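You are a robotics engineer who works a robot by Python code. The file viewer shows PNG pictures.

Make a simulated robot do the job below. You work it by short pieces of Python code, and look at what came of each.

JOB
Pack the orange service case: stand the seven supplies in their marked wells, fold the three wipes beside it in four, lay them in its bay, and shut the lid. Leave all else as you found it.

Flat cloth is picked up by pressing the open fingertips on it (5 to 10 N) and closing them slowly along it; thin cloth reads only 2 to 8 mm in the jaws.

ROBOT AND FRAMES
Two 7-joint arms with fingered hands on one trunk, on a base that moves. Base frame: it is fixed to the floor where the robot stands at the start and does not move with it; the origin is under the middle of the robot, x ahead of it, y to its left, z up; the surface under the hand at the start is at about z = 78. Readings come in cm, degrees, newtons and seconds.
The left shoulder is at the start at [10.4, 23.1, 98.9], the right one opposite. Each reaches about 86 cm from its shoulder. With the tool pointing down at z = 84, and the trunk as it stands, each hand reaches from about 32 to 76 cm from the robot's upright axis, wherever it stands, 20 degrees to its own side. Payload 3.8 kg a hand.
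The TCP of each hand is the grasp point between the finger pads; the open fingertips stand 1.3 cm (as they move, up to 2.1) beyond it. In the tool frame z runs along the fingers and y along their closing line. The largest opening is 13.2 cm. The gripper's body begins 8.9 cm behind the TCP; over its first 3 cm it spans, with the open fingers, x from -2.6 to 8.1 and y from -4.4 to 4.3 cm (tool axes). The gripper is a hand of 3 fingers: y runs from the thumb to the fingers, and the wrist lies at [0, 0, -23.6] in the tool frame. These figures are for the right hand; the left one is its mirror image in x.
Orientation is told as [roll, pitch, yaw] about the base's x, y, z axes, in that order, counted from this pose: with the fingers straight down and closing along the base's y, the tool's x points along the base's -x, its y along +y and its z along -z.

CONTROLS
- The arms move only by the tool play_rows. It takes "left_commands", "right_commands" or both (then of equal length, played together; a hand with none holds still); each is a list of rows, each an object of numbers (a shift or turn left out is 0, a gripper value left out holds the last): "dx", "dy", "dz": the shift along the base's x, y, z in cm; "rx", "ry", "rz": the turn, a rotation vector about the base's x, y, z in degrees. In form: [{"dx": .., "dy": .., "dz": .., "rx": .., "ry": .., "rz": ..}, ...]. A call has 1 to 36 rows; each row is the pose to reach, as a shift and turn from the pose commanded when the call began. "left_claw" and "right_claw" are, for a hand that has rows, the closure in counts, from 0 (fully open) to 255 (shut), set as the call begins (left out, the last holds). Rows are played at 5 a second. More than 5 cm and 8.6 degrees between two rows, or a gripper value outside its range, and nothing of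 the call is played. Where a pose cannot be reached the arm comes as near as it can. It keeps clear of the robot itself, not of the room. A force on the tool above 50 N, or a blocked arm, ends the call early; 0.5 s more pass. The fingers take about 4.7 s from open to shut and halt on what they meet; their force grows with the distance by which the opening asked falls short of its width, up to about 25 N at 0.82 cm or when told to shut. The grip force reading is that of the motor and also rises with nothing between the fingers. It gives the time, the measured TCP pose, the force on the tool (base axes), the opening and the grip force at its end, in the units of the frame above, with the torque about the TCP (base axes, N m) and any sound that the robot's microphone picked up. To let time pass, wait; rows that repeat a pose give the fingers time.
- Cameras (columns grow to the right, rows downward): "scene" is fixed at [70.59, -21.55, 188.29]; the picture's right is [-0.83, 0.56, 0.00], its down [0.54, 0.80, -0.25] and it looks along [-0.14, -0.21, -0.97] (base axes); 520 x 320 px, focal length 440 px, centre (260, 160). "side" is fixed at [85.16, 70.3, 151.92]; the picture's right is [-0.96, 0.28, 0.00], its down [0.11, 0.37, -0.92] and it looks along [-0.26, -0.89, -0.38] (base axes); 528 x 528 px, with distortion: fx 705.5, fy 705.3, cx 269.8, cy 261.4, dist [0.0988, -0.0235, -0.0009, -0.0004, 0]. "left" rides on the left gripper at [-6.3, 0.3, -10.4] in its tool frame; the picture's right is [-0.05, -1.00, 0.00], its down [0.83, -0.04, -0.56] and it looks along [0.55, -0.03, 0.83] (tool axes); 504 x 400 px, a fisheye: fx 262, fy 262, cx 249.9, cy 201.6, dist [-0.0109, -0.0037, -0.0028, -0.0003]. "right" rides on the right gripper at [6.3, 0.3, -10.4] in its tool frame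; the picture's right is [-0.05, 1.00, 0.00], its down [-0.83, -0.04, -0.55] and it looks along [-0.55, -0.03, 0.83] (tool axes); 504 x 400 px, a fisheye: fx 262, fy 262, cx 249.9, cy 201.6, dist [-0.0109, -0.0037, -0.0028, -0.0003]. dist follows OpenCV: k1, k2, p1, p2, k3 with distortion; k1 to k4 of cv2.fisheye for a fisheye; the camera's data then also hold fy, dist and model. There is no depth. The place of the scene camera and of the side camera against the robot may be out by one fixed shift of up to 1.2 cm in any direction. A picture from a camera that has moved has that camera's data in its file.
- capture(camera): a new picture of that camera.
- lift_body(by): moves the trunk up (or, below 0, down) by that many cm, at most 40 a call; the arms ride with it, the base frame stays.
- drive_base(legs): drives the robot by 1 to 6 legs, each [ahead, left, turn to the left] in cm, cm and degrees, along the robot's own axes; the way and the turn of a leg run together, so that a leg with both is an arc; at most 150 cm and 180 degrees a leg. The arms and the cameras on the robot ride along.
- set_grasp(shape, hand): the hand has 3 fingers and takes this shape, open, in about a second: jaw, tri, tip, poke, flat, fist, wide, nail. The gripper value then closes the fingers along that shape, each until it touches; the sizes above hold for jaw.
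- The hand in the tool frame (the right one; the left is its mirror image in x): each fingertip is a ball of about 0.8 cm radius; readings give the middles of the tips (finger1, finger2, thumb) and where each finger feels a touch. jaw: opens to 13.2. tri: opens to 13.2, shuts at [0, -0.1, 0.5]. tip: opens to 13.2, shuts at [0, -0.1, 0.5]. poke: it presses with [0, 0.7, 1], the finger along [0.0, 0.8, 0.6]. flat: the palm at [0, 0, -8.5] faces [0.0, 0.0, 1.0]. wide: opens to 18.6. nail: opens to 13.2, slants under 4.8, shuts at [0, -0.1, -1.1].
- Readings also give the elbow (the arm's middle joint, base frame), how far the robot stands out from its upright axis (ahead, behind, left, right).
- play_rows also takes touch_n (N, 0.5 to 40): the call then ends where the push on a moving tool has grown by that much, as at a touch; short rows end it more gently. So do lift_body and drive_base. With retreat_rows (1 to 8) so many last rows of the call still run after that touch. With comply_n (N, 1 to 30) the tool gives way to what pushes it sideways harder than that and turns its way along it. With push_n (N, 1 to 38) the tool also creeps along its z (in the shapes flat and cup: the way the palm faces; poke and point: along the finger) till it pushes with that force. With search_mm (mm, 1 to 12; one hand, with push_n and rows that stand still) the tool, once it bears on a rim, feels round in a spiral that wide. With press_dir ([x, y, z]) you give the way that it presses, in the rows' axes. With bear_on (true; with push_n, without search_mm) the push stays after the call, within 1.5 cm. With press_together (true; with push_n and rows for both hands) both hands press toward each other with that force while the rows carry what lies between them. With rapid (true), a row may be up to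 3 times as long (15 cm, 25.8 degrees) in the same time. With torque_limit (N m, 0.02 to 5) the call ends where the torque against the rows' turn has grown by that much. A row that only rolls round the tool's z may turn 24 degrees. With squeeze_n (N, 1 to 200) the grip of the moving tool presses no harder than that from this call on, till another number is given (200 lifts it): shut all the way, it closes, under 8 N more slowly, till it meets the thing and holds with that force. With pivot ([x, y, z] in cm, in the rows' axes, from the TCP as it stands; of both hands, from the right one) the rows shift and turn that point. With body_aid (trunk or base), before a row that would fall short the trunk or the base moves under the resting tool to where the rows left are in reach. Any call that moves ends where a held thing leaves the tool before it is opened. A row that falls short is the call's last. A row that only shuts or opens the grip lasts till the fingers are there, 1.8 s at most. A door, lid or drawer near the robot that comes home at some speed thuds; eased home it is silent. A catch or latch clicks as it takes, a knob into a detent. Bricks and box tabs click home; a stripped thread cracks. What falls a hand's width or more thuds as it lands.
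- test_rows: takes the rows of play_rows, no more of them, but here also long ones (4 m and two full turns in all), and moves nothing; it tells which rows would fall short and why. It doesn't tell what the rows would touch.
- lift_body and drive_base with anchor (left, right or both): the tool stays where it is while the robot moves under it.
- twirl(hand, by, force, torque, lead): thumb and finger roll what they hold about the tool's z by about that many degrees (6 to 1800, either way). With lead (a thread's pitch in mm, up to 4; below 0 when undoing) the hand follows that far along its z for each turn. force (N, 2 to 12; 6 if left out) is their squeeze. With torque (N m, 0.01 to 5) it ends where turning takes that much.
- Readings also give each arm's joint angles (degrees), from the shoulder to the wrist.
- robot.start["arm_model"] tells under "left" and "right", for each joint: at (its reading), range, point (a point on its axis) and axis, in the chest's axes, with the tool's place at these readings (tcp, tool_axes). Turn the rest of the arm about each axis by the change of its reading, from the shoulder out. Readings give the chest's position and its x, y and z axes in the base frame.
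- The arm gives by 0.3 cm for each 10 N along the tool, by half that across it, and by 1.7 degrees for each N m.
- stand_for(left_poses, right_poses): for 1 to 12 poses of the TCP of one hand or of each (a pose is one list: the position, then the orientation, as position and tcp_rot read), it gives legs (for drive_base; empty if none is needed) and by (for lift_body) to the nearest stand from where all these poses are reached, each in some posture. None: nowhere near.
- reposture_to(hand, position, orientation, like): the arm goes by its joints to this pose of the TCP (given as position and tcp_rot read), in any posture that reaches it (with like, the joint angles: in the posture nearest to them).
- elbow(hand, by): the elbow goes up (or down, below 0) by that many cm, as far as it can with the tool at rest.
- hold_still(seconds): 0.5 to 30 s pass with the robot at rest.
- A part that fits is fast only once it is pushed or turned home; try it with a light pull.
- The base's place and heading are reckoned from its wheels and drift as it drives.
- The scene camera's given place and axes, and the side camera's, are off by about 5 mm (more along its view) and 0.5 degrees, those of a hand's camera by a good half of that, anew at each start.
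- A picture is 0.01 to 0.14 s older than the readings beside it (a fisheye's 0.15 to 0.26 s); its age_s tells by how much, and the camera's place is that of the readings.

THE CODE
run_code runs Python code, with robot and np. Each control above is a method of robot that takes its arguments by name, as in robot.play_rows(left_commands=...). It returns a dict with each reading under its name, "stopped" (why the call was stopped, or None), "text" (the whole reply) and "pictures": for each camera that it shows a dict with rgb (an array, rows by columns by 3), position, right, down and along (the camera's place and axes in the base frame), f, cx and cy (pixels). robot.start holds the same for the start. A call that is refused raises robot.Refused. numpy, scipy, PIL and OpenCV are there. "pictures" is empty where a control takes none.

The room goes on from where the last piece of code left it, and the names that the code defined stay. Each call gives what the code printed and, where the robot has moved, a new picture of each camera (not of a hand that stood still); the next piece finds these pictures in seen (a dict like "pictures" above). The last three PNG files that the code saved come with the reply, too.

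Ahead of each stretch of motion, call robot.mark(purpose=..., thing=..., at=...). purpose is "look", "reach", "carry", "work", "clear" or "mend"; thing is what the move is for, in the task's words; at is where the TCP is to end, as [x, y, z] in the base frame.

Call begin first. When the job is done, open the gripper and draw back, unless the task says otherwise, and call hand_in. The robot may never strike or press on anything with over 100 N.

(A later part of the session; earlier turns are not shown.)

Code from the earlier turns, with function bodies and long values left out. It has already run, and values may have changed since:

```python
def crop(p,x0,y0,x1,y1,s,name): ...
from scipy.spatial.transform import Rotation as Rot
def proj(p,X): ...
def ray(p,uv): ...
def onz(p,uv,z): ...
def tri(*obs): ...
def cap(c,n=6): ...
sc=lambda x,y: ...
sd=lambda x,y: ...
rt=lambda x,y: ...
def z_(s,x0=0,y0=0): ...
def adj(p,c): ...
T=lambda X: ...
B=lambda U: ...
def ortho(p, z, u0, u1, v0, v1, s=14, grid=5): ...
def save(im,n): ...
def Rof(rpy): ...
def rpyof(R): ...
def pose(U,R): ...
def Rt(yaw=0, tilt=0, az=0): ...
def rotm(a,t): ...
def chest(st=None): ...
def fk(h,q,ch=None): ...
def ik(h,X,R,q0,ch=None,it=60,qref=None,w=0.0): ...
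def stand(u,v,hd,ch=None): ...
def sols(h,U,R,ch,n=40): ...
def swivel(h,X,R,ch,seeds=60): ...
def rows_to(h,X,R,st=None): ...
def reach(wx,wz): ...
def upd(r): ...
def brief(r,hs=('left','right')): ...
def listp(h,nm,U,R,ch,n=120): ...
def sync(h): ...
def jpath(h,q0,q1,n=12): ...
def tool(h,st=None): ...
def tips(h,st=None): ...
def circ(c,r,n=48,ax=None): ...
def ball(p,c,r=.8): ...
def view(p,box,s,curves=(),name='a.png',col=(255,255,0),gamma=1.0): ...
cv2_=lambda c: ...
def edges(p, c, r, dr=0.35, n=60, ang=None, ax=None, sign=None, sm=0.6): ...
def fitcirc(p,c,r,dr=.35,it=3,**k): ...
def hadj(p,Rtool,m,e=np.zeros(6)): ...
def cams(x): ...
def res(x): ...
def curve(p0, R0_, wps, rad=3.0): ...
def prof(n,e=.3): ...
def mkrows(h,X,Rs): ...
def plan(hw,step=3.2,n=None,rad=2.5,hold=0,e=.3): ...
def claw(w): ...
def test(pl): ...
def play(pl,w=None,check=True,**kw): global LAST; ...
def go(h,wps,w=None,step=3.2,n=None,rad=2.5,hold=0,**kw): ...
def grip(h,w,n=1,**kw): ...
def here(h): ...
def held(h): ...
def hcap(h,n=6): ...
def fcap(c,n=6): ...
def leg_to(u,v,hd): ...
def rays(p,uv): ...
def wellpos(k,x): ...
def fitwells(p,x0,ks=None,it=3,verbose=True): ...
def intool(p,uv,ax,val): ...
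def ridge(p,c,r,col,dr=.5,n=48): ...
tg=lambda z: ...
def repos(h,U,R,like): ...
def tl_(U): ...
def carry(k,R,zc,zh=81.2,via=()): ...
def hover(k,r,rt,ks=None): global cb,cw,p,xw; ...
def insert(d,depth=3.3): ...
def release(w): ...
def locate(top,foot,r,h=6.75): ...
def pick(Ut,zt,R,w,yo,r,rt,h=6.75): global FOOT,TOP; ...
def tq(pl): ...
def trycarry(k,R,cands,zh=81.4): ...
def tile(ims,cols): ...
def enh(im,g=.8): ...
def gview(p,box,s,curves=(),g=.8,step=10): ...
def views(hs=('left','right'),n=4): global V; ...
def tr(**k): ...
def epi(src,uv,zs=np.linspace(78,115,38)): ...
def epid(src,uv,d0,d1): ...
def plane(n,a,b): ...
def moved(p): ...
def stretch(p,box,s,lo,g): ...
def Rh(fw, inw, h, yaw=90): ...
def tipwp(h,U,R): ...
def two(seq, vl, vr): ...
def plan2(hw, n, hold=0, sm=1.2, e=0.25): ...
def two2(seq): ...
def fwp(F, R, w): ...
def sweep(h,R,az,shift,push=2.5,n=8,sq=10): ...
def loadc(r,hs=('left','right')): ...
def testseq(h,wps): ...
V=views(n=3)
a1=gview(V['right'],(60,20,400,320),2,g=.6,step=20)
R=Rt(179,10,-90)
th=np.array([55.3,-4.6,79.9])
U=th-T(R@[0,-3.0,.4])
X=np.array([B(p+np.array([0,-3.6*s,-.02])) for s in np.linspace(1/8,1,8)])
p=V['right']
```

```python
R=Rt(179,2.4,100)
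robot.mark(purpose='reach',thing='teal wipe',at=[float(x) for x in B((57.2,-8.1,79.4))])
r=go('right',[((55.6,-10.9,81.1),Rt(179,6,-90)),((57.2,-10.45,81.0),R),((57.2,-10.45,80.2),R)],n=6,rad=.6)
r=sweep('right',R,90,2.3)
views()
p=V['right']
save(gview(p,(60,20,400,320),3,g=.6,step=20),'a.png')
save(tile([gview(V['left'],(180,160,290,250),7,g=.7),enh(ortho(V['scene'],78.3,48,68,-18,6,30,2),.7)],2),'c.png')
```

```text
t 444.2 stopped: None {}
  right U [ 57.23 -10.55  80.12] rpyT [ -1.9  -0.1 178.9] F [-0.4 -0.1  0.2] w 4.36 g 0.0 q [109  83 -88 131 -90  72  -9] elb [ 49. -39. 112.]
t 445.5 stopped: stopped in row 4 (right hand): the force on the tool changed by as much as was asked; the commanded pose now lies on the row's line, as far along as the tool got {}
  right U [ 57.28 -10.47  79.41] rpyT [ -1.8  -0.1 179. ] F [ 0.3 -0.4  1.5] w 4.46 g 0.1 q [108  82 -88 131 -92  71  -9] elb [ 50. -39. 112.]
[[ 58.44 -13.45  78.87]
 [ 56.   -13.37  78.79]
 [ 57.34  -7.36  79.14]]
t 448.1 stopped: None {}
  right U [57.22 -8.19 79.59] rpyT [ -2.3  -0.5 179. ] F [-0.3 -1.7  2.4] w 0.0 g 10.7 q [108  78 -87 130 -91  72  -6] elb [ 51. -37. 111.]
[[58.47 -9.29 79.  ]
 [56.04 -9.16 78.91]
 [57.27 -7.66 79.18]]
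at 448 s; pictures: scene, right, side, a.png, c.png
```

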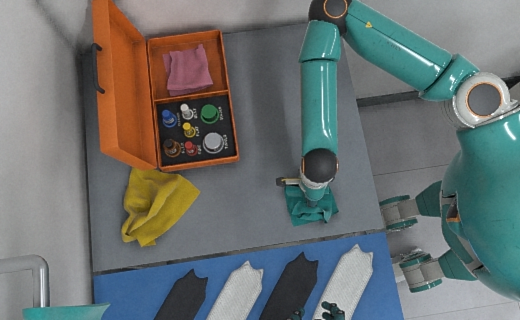

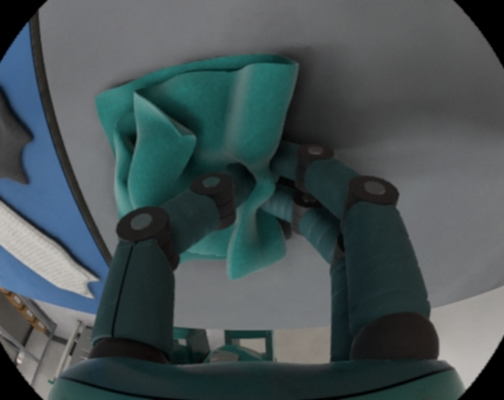

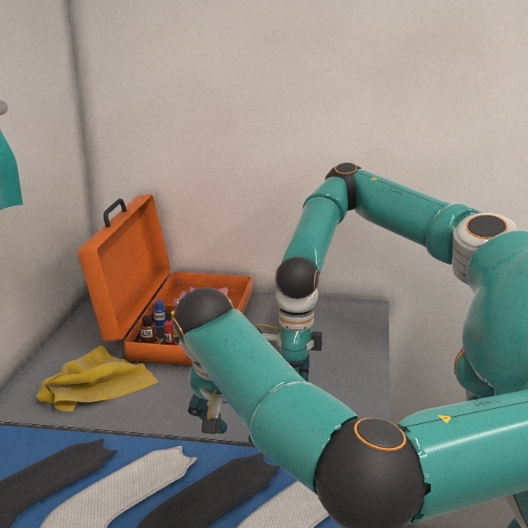

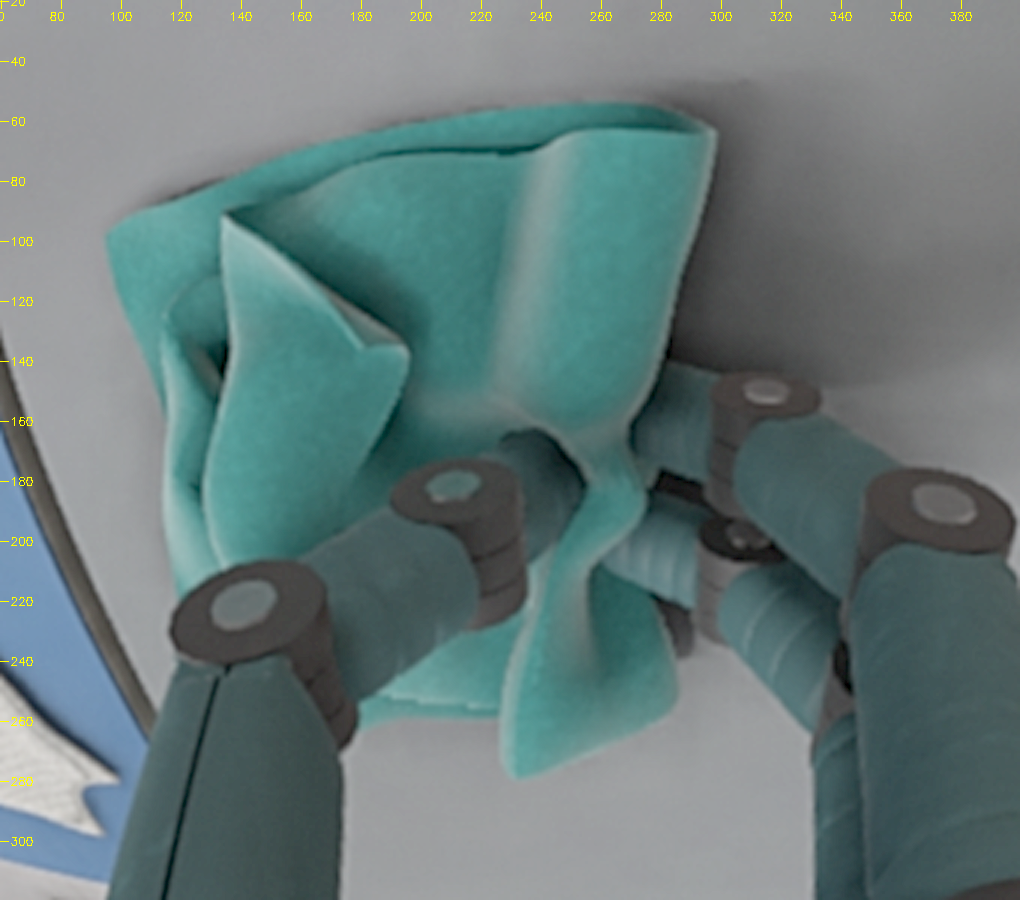

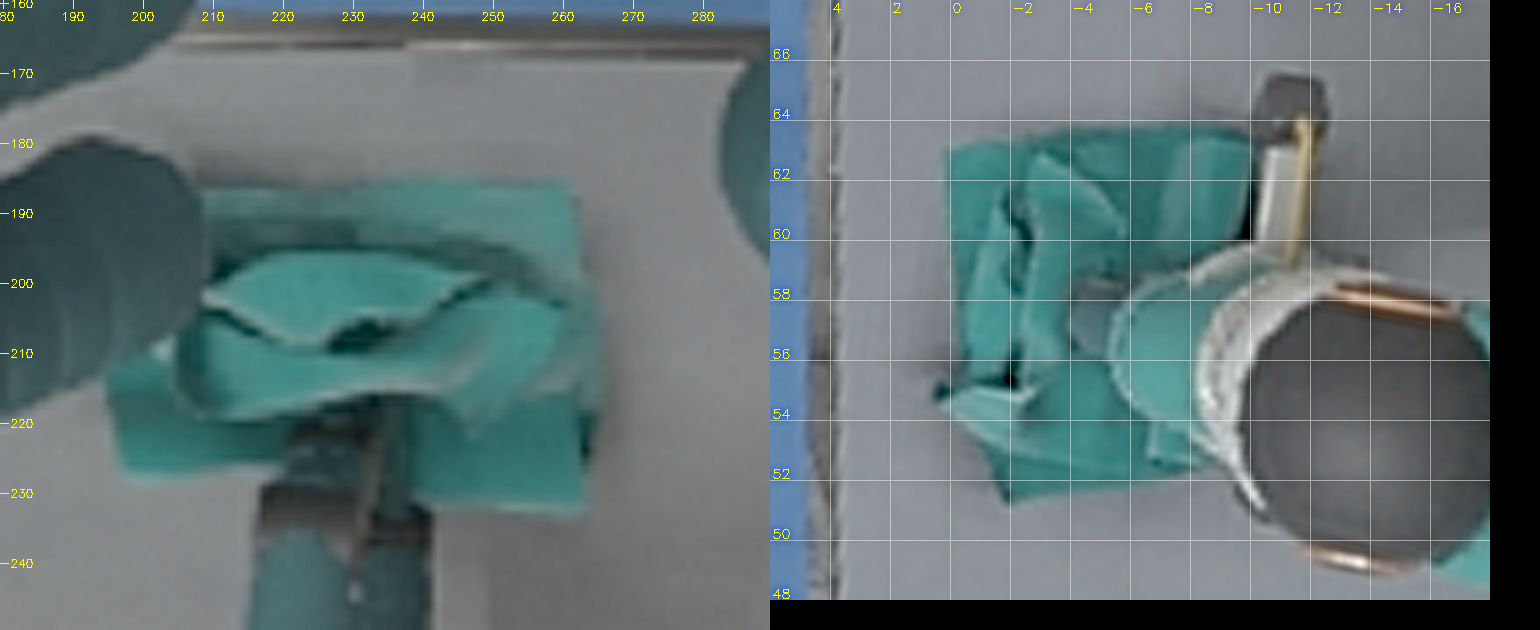

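```python
robot.mark(purpose='carry',thing='teal wipe',at=[float(x) for x in B((80.4,-45.8,82))])
r=go('right',[((57.3,-7.4,84),Rt(179,0,0)),((58.5,-9.5,93.5),Rt(179,0,0))],n=9)
print(np.array([T(x) for x in tips('right')]).round(2))
views()
p=V['right']
save(gview(p,(100,20,400,320),3,g=.6,step=20),'a.png')
save(gview(V['left'],(160,200,320,380),5,g=.7),'b.png')
save(gview(V['side'],(240,300,360,420),7,g=.7),'c.png')
```

```text
t 450.6 stopped: None {}
  right U [58.48 -9.53 93.5 ] rpyT [ -0.3  -0.2 179. ] F [ 0.   0.  -0.2] w 0.0 g 9.9 q [123  83 -78 125 -72  88 -12] elb [ 49. -38. 117.]
[[ 59.61 -10.55  92.9 ]
 [ 57.3  -10.52  92.85]
 [ 58.47  -9.1   93.1 ]]
at 451 s; pictures: scene, right, side, a.png, b.png, c.png
```

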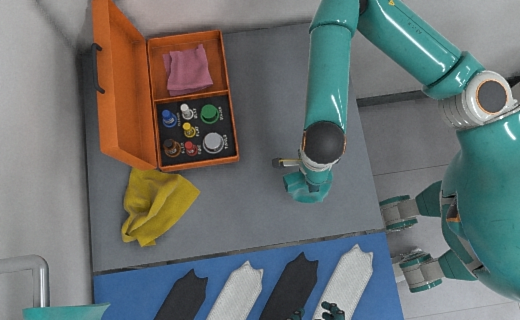

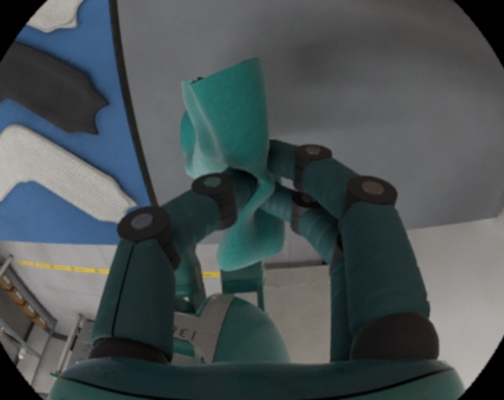

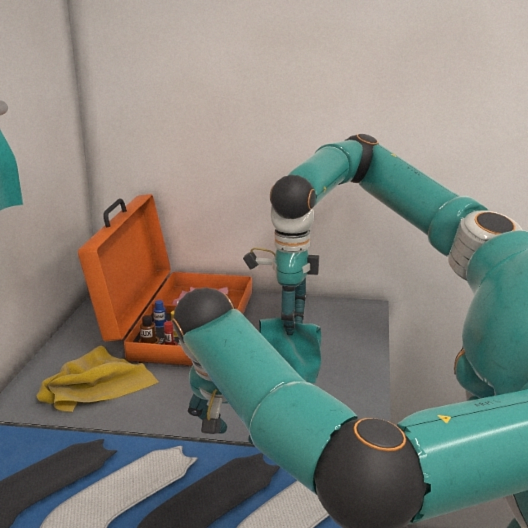

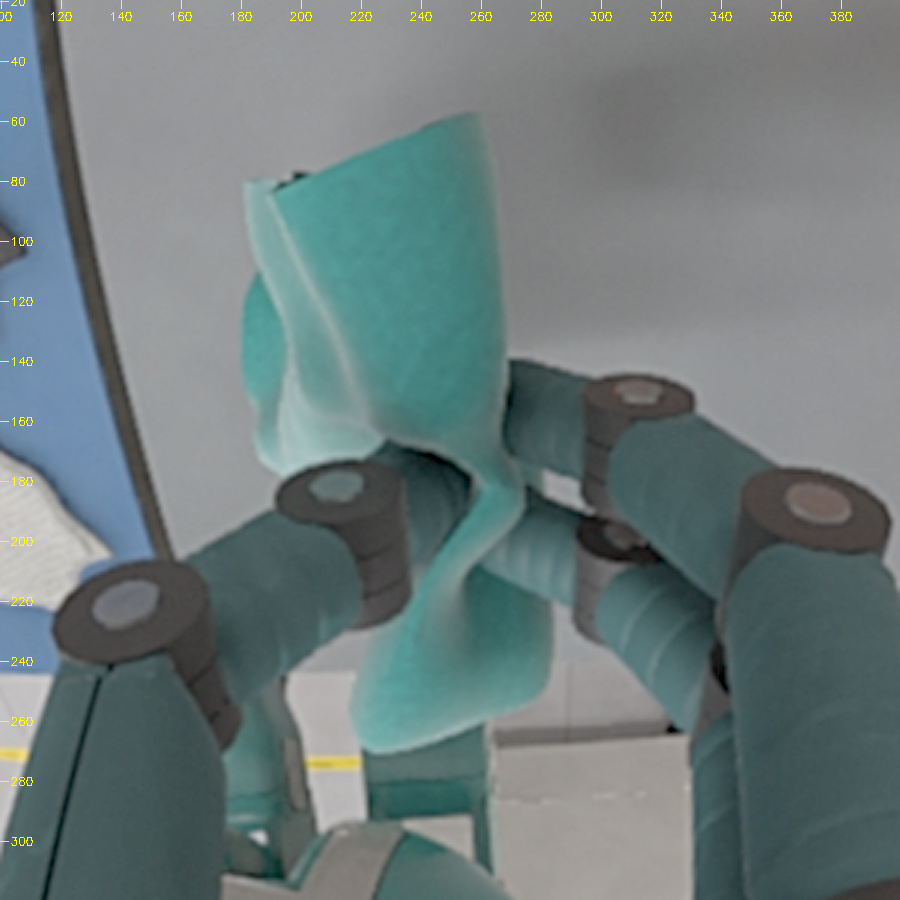

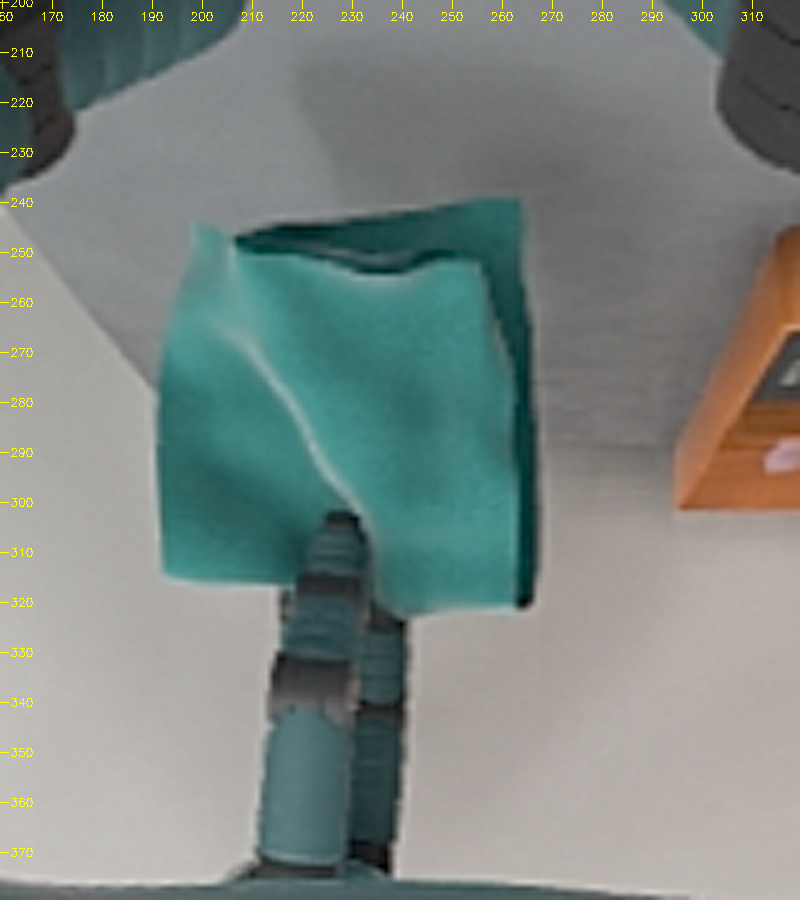

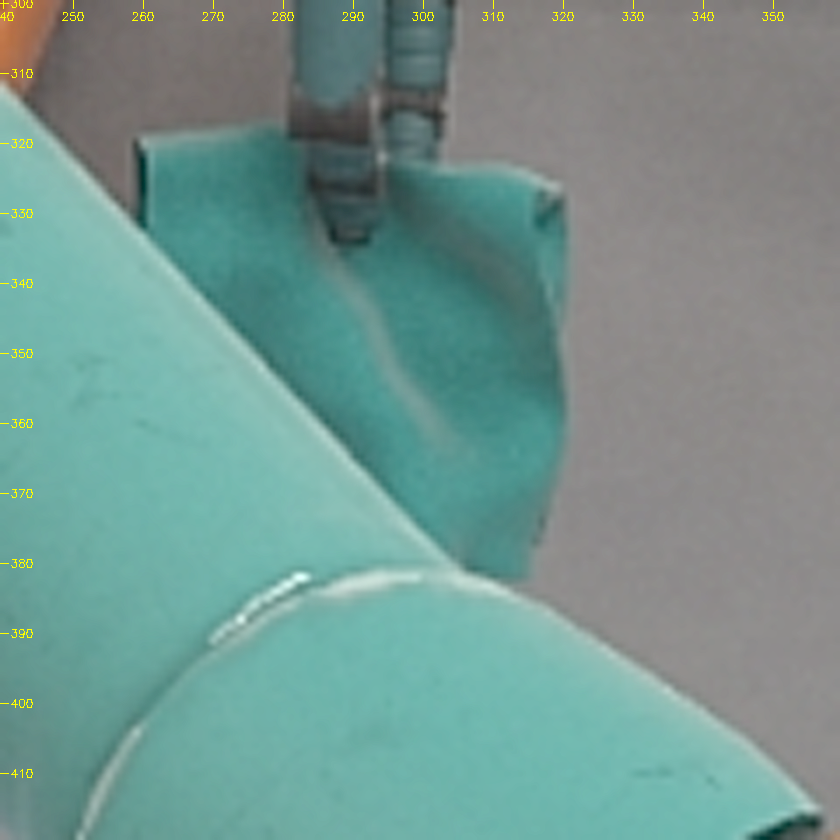

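```python
wps=[((63,-24,96),Rt(150,4,0)),((70,-39,97),Rt(115,10,0)),((79,-45,96.5),Rt(95,15,0)),((85,-45.3,93),Rt(90,18,0)),((88.2,-45.6,92.0),Rt(90,22,0))]
r=go('right',wps,n=24)
print(np.array([T(x) for x in tips('right')]).round(2))
views()
p=V['right']
save(gview(p,(60,0,440,320),3,g=.7,step=20),'a.png')
save(enh(ortho(V['scene'],80,68,100,-62,-30,25,2),.7),'b.png')
save(gview(V['side'],(140,230,280,350),7,g=.7),'c.png')
```

```text
t 456.2 stopped: None {}
  right U [ 88.25 -45.57  91.94] rpyT [-22.5  -0.   90.4] F [-0.1  0.2 -0.2] w 0.0 g 10.0 q [109  81 -83  39 -74  70 -10] elb [ 50. -38. 112.]
[[ 87.56 -46.73  91.01]
 [ 87.56 -44.42  90.95]
 [ 88.8  -45.56  91.74]]
at 456 s; pictures: scene, right, side, a.png, b.png, c.png
```

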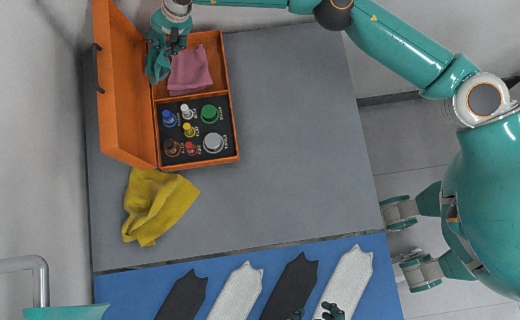

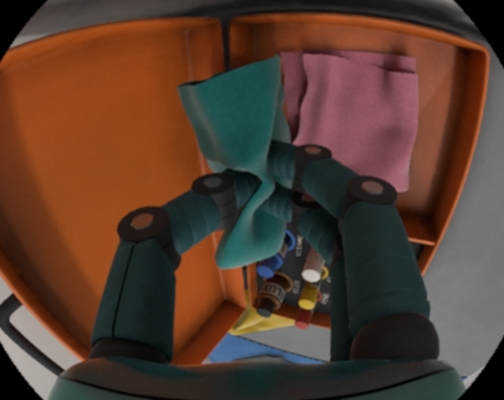

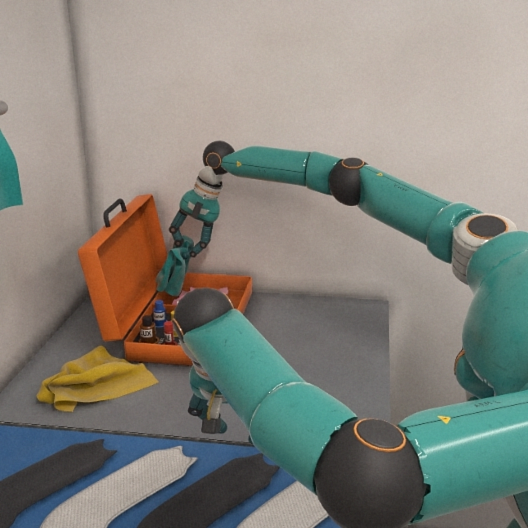

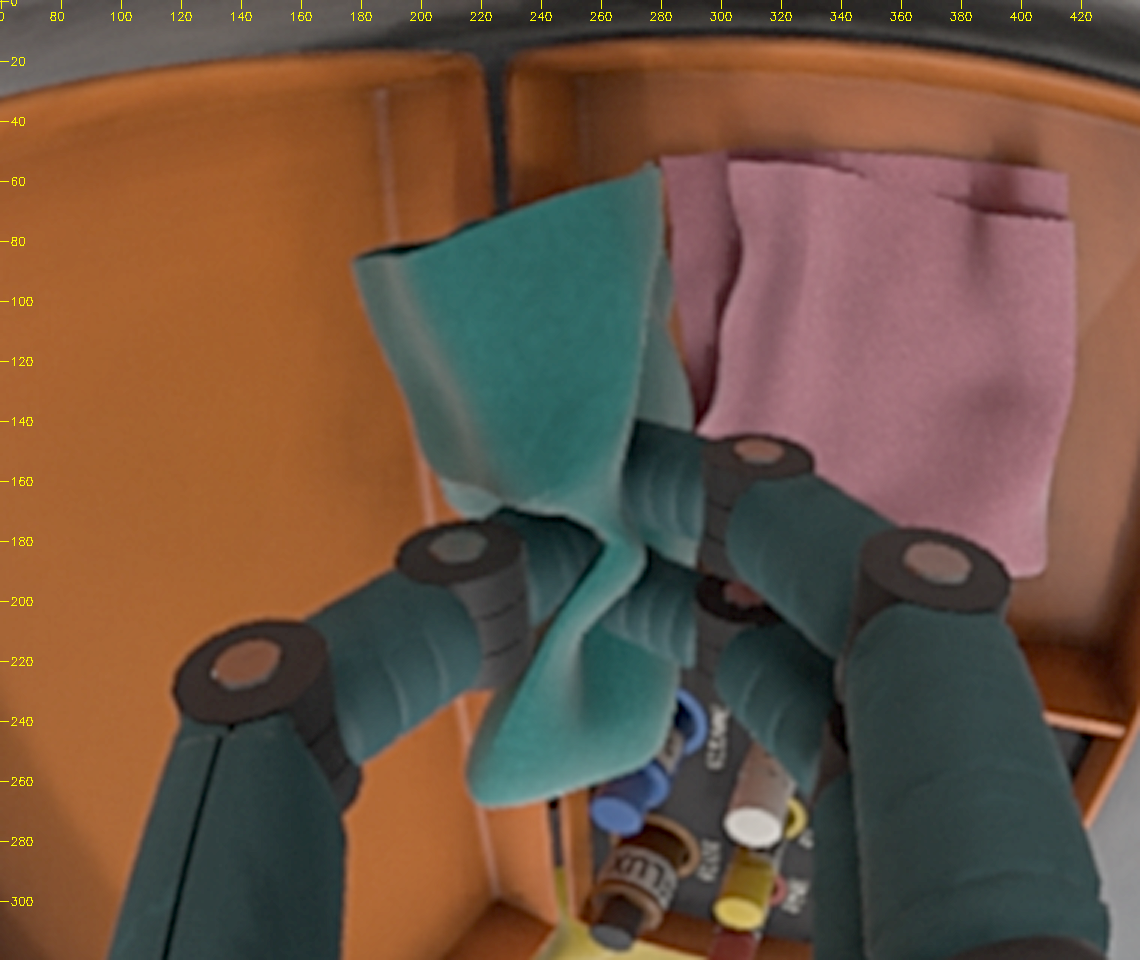

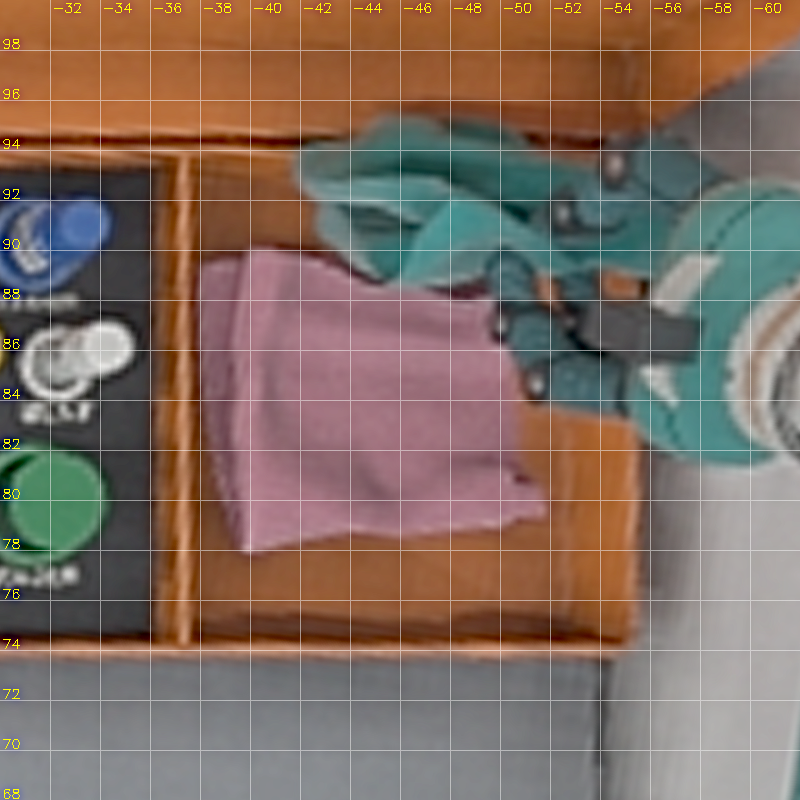

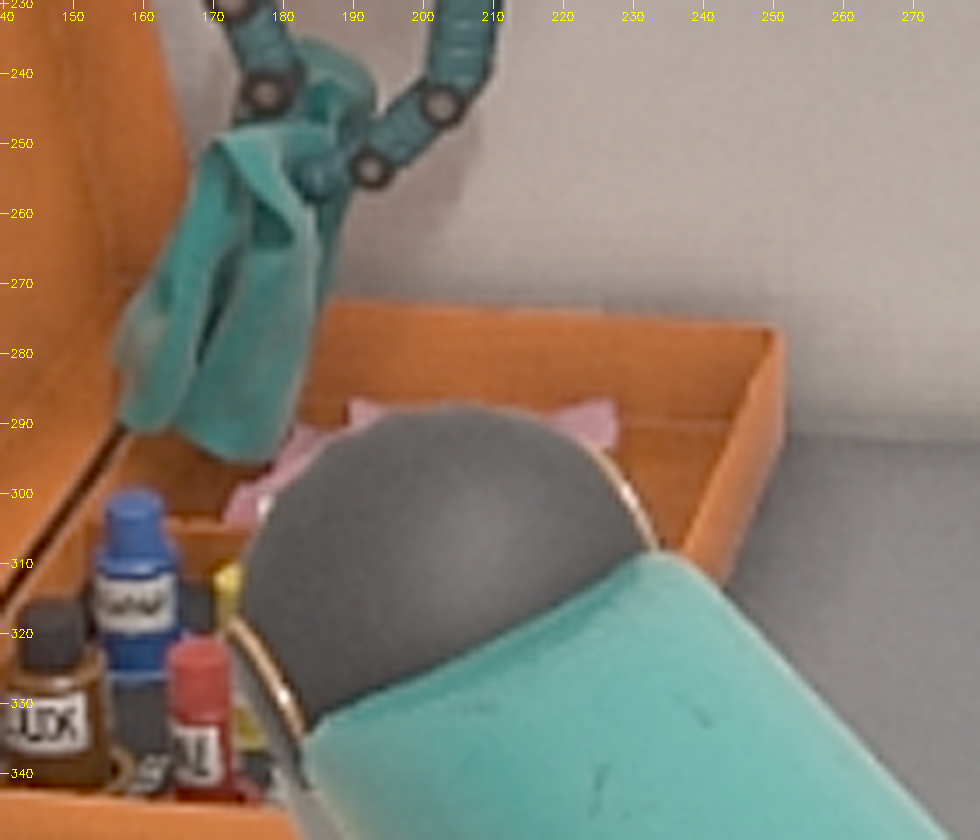

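```python
wps=[((86.9,-44.8,91.2),Rt(90,19,0)),((85.9,-44.7,89.0),Rt(90,18,0)),((84.0,-44.7,86.8),Rt(90,16,0)),((81.6,-44.7,84.1),Rt(90,12,0)),((80.0,-44.7,81.8),Rt(90,9,0))]
r=go('right',wps,n=14,touch_n=6)
print(np.array([T(x) for x in tips('right')]).round(2))
views()
p=V['right']
save(gview(p,(60,0,440,320),3,g=.7,step=20),'a.png')
save(enh(ortho(V['scene'],80,68,100,-62,-30,25,2),.7),'b.png')
save(gview(V['side'],(140,230,280,350),7,g=.7),'c.png')
```

```text
t 462.3 stopped: None {}
  right U [ 79.97 -44.69  81.7 ] rpyT [-9.4 -0.2 90.2] F [-0.1 -0.3  0.3] w 0.0 g 9.9 q [ 99  88 -86  59 -72  68  -1] elb [ 47. -42. 110.]
[[ 79.08 -45.84  80.95]
 [ 79.08 -43.53  80.9 ]
 [ 80.46 -44.68  81.38]]
at 462 s; pictures: scene, right, side, a.png, b.png, c.png
```

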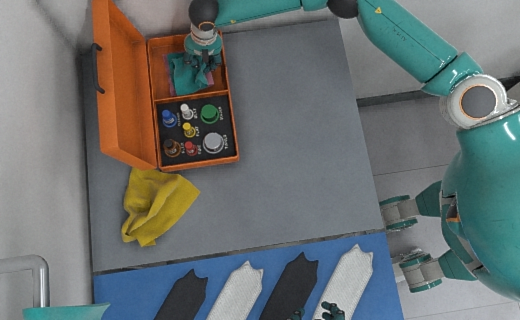

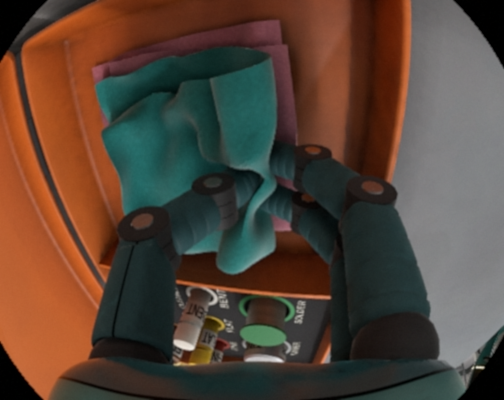

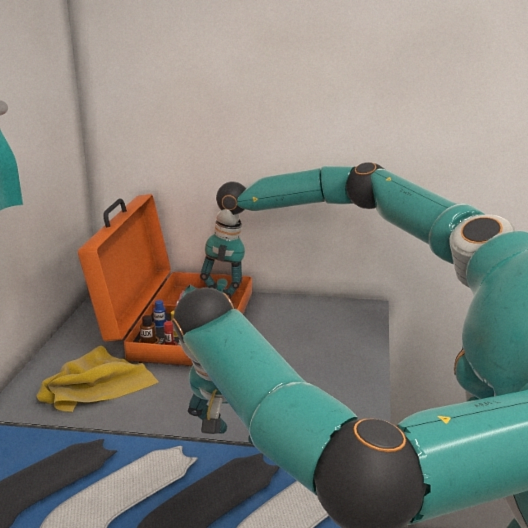

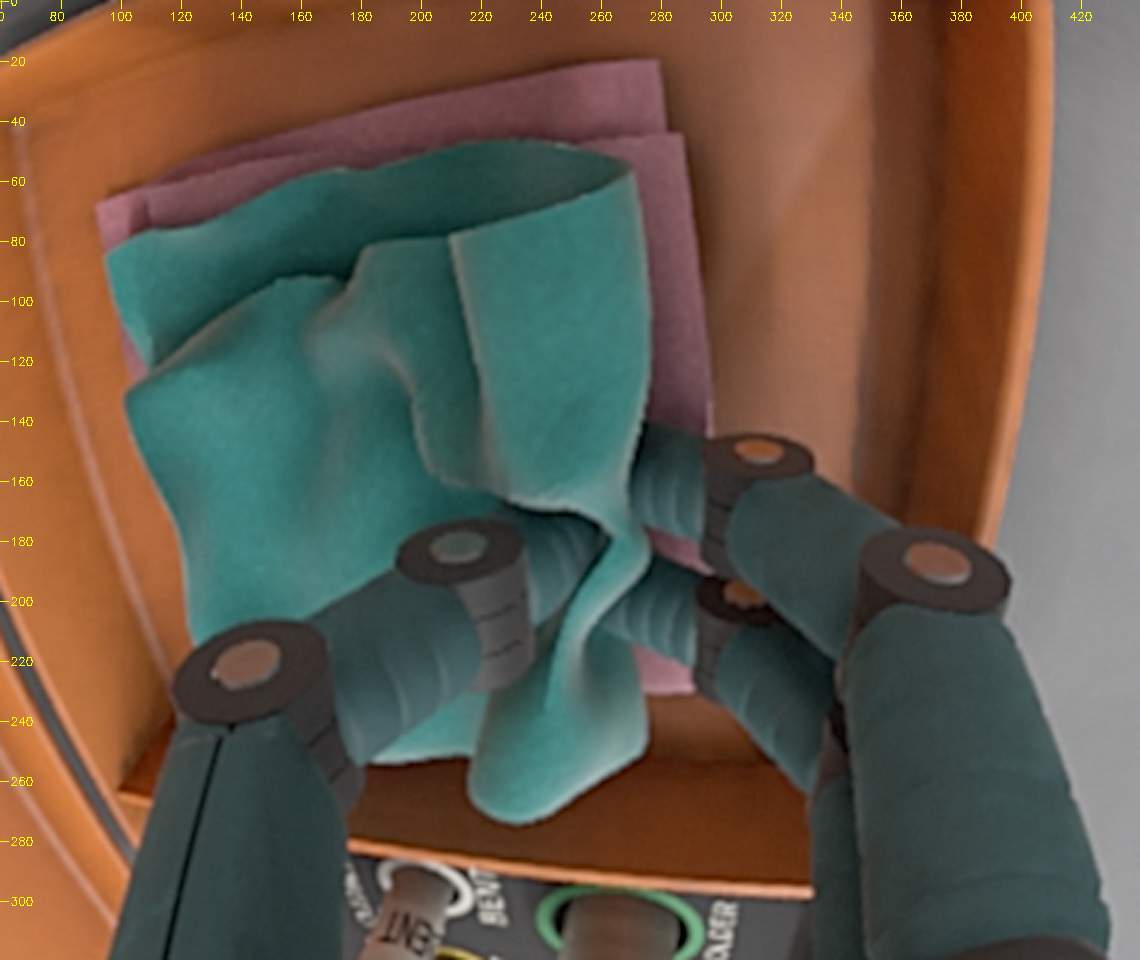

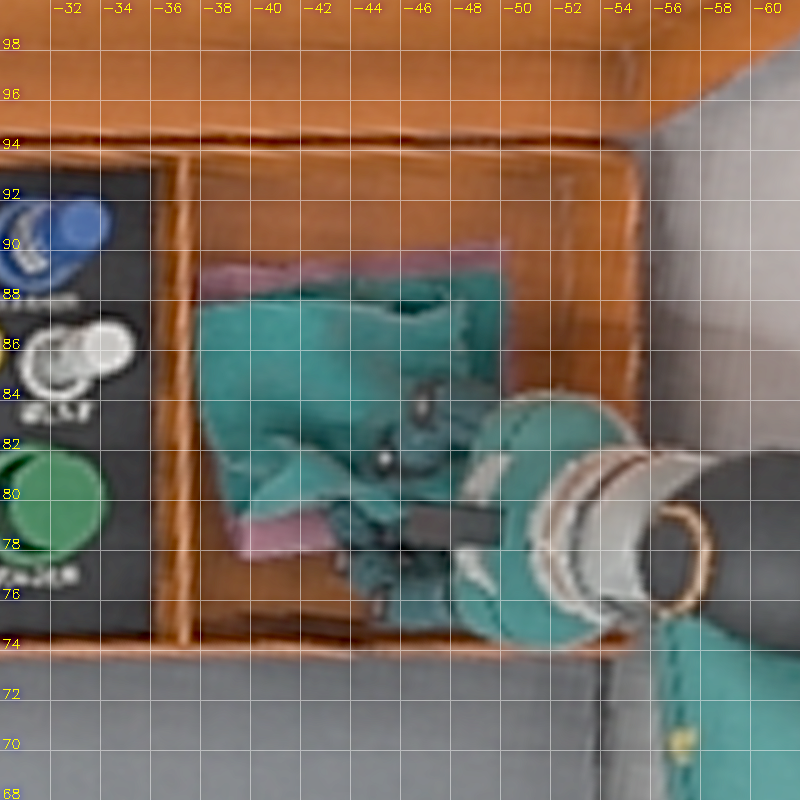

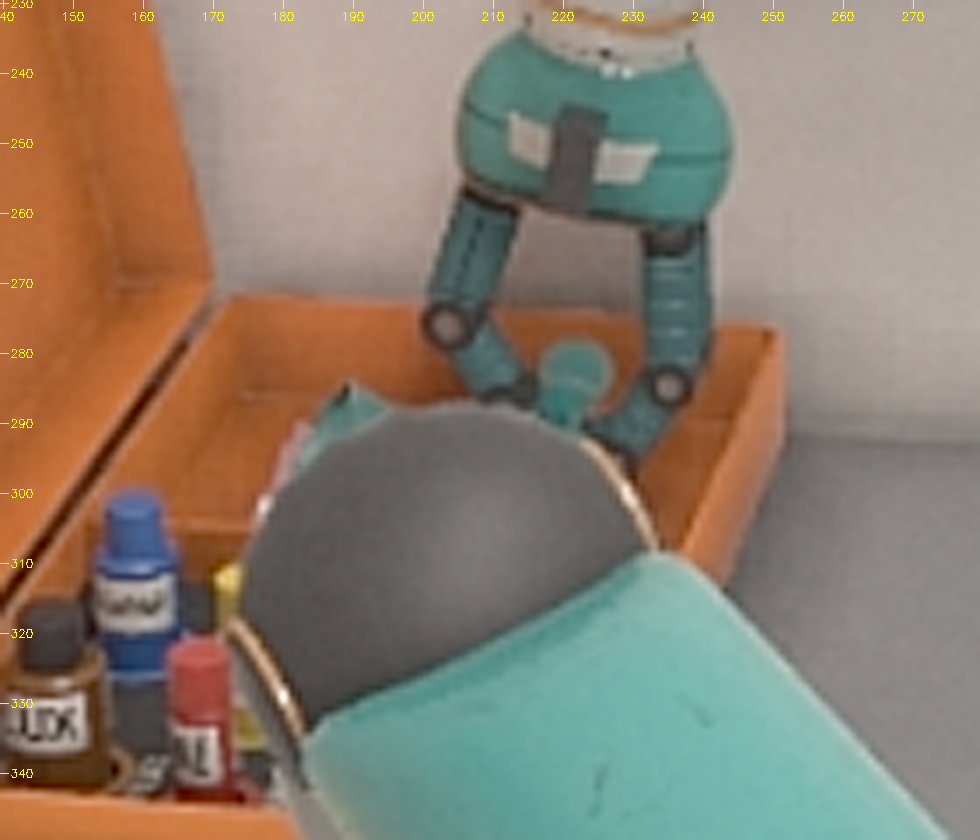

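```python
robot.mark(purpose='clear',thing='teal wipe',at=[float(x) for x in B((77.5,-43,90))])
r=go('right',[((79.9,-44.7,81.4),Rt(90,5,0))],w=2.0,n=4,squeeze_n=200)
r=go('right',[((79.1,-44.7,81.4),Rt(90,1,0)),((78.8,-44.7,83.4),Rt(90,1,0)),((77.8,-44.5,88),Rt(90,4,0)),((77.3,-42,91),Rt(90,6,0))],n=10,rad=.8)
views()
p=V['right']
save(gview(p,(60,0,440,320),3,g=.7,step=20),'a.png')
save(enh(ortho(V['scene'],80,68,100,-62,-30,25,2),.7),'b.png')
save(gview(V['side'],(140,230,280,350),7,g=.7),'c.png')
```

```text
t 463.5 stopped: None {}
  right U [ 79.92 -44.7   81.33] rpyT [-5.6 -0.3 90.3] F [-0.1 -0.3  0.1] w 2.12 g 0.0 q [ 99  84 -86  52 -72  73  -4] elb [ 48. -40. 110.]
t 465.9 stopped: None {}
  right U [ 77.27 -41.99  90.97] rpyT [-6.1  0.  90.2] F [ 0.2 -0.5  0.3] w 2.12 g 0.0 q [112  94 -87  68 -76  83   6] elb [ 45. -42. 114.]
at 466 s; pictures: scene, right, side, a.png, b.png, c.png
```

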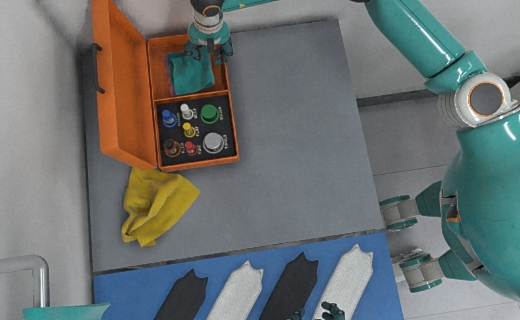

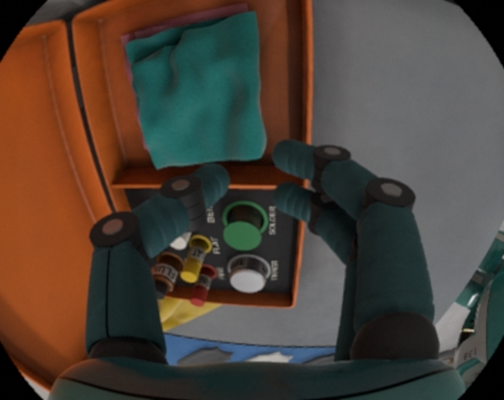

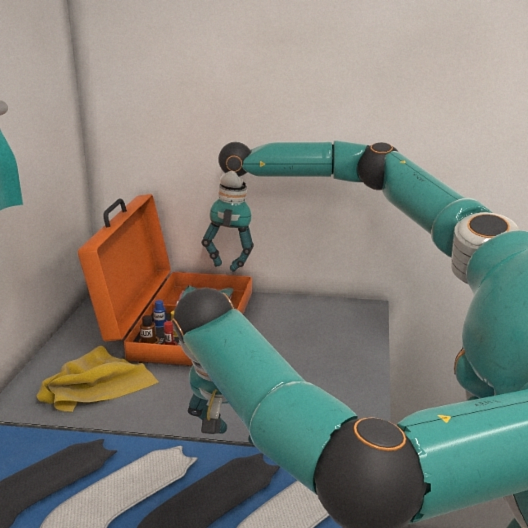

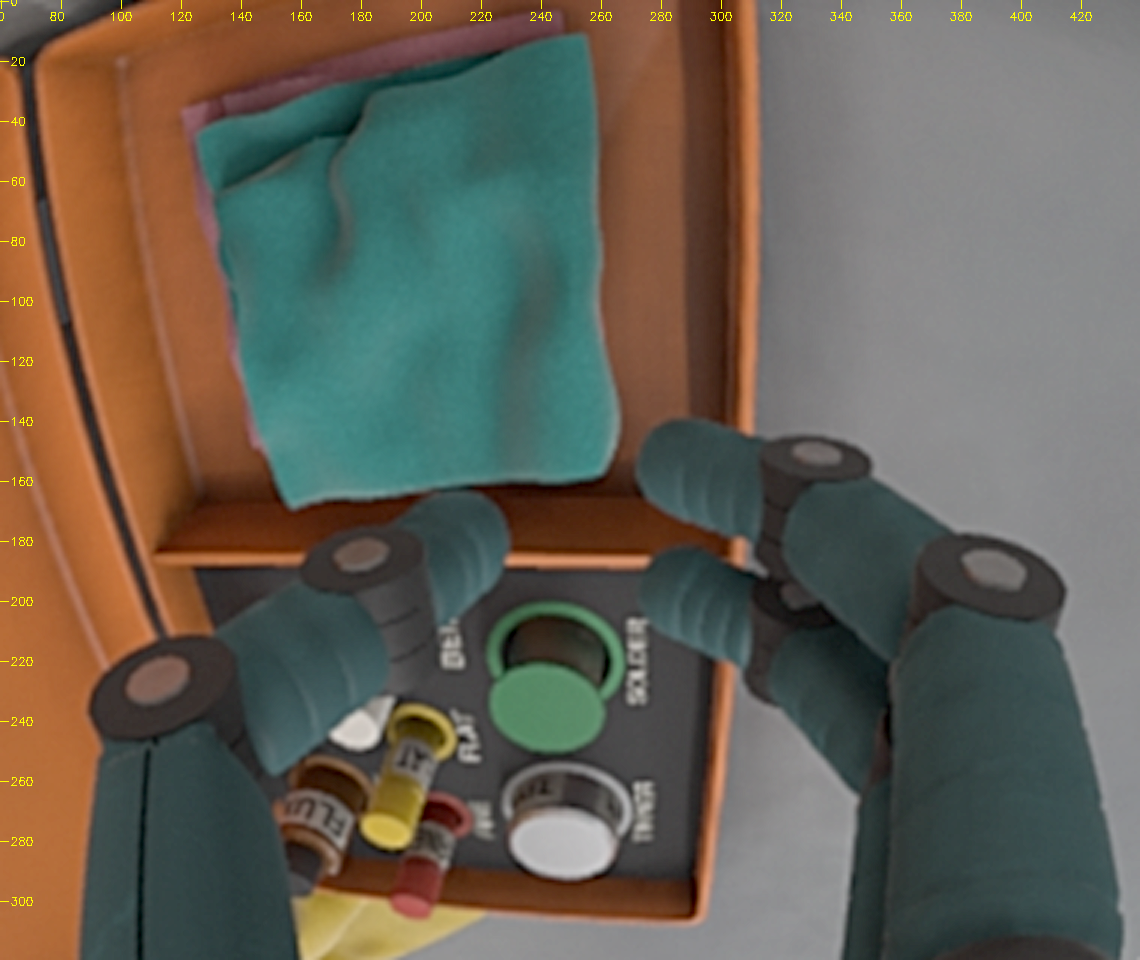

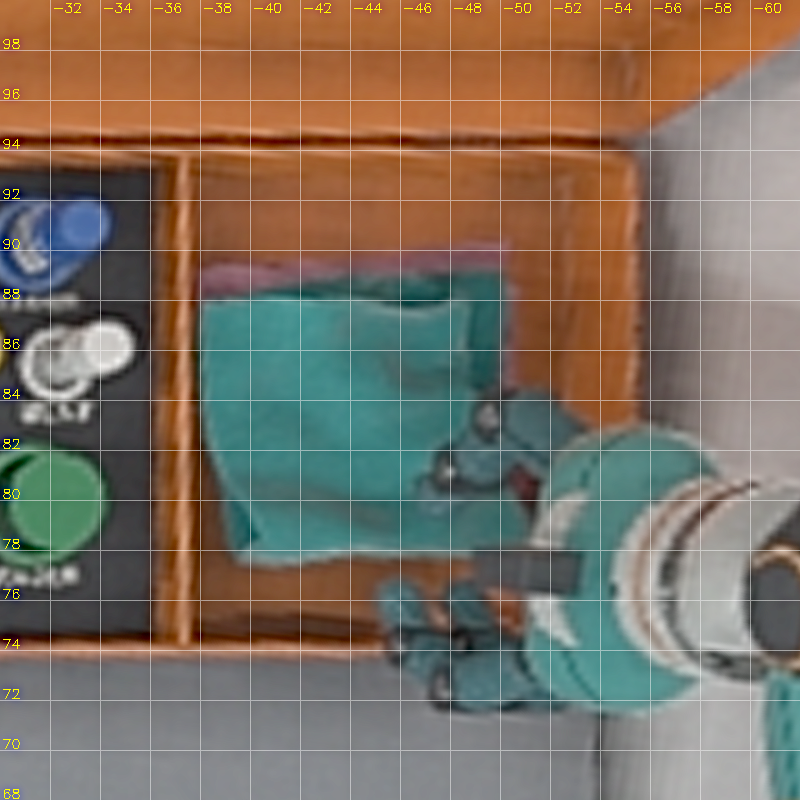

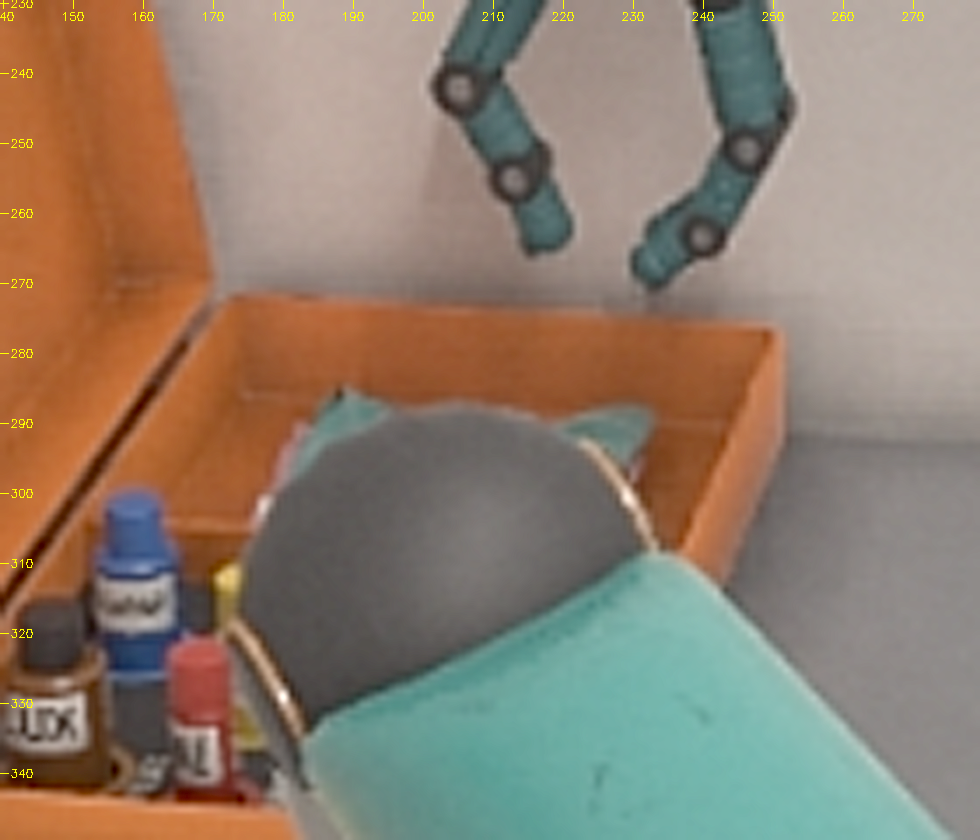

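```python
views(n=8)
save(enh(ortho(V['scene'],78.2,80,110,-26,4,32,2),.8),'a.png')
save(gview(V['side'],(25,335,175,425),8,g=.9),'b.png')
save(gview(V['left'],(380,170,504,270),8,g=.8),'c.png')
```

```text
at 466 s; pictures: a.png, b.png, c.png
```

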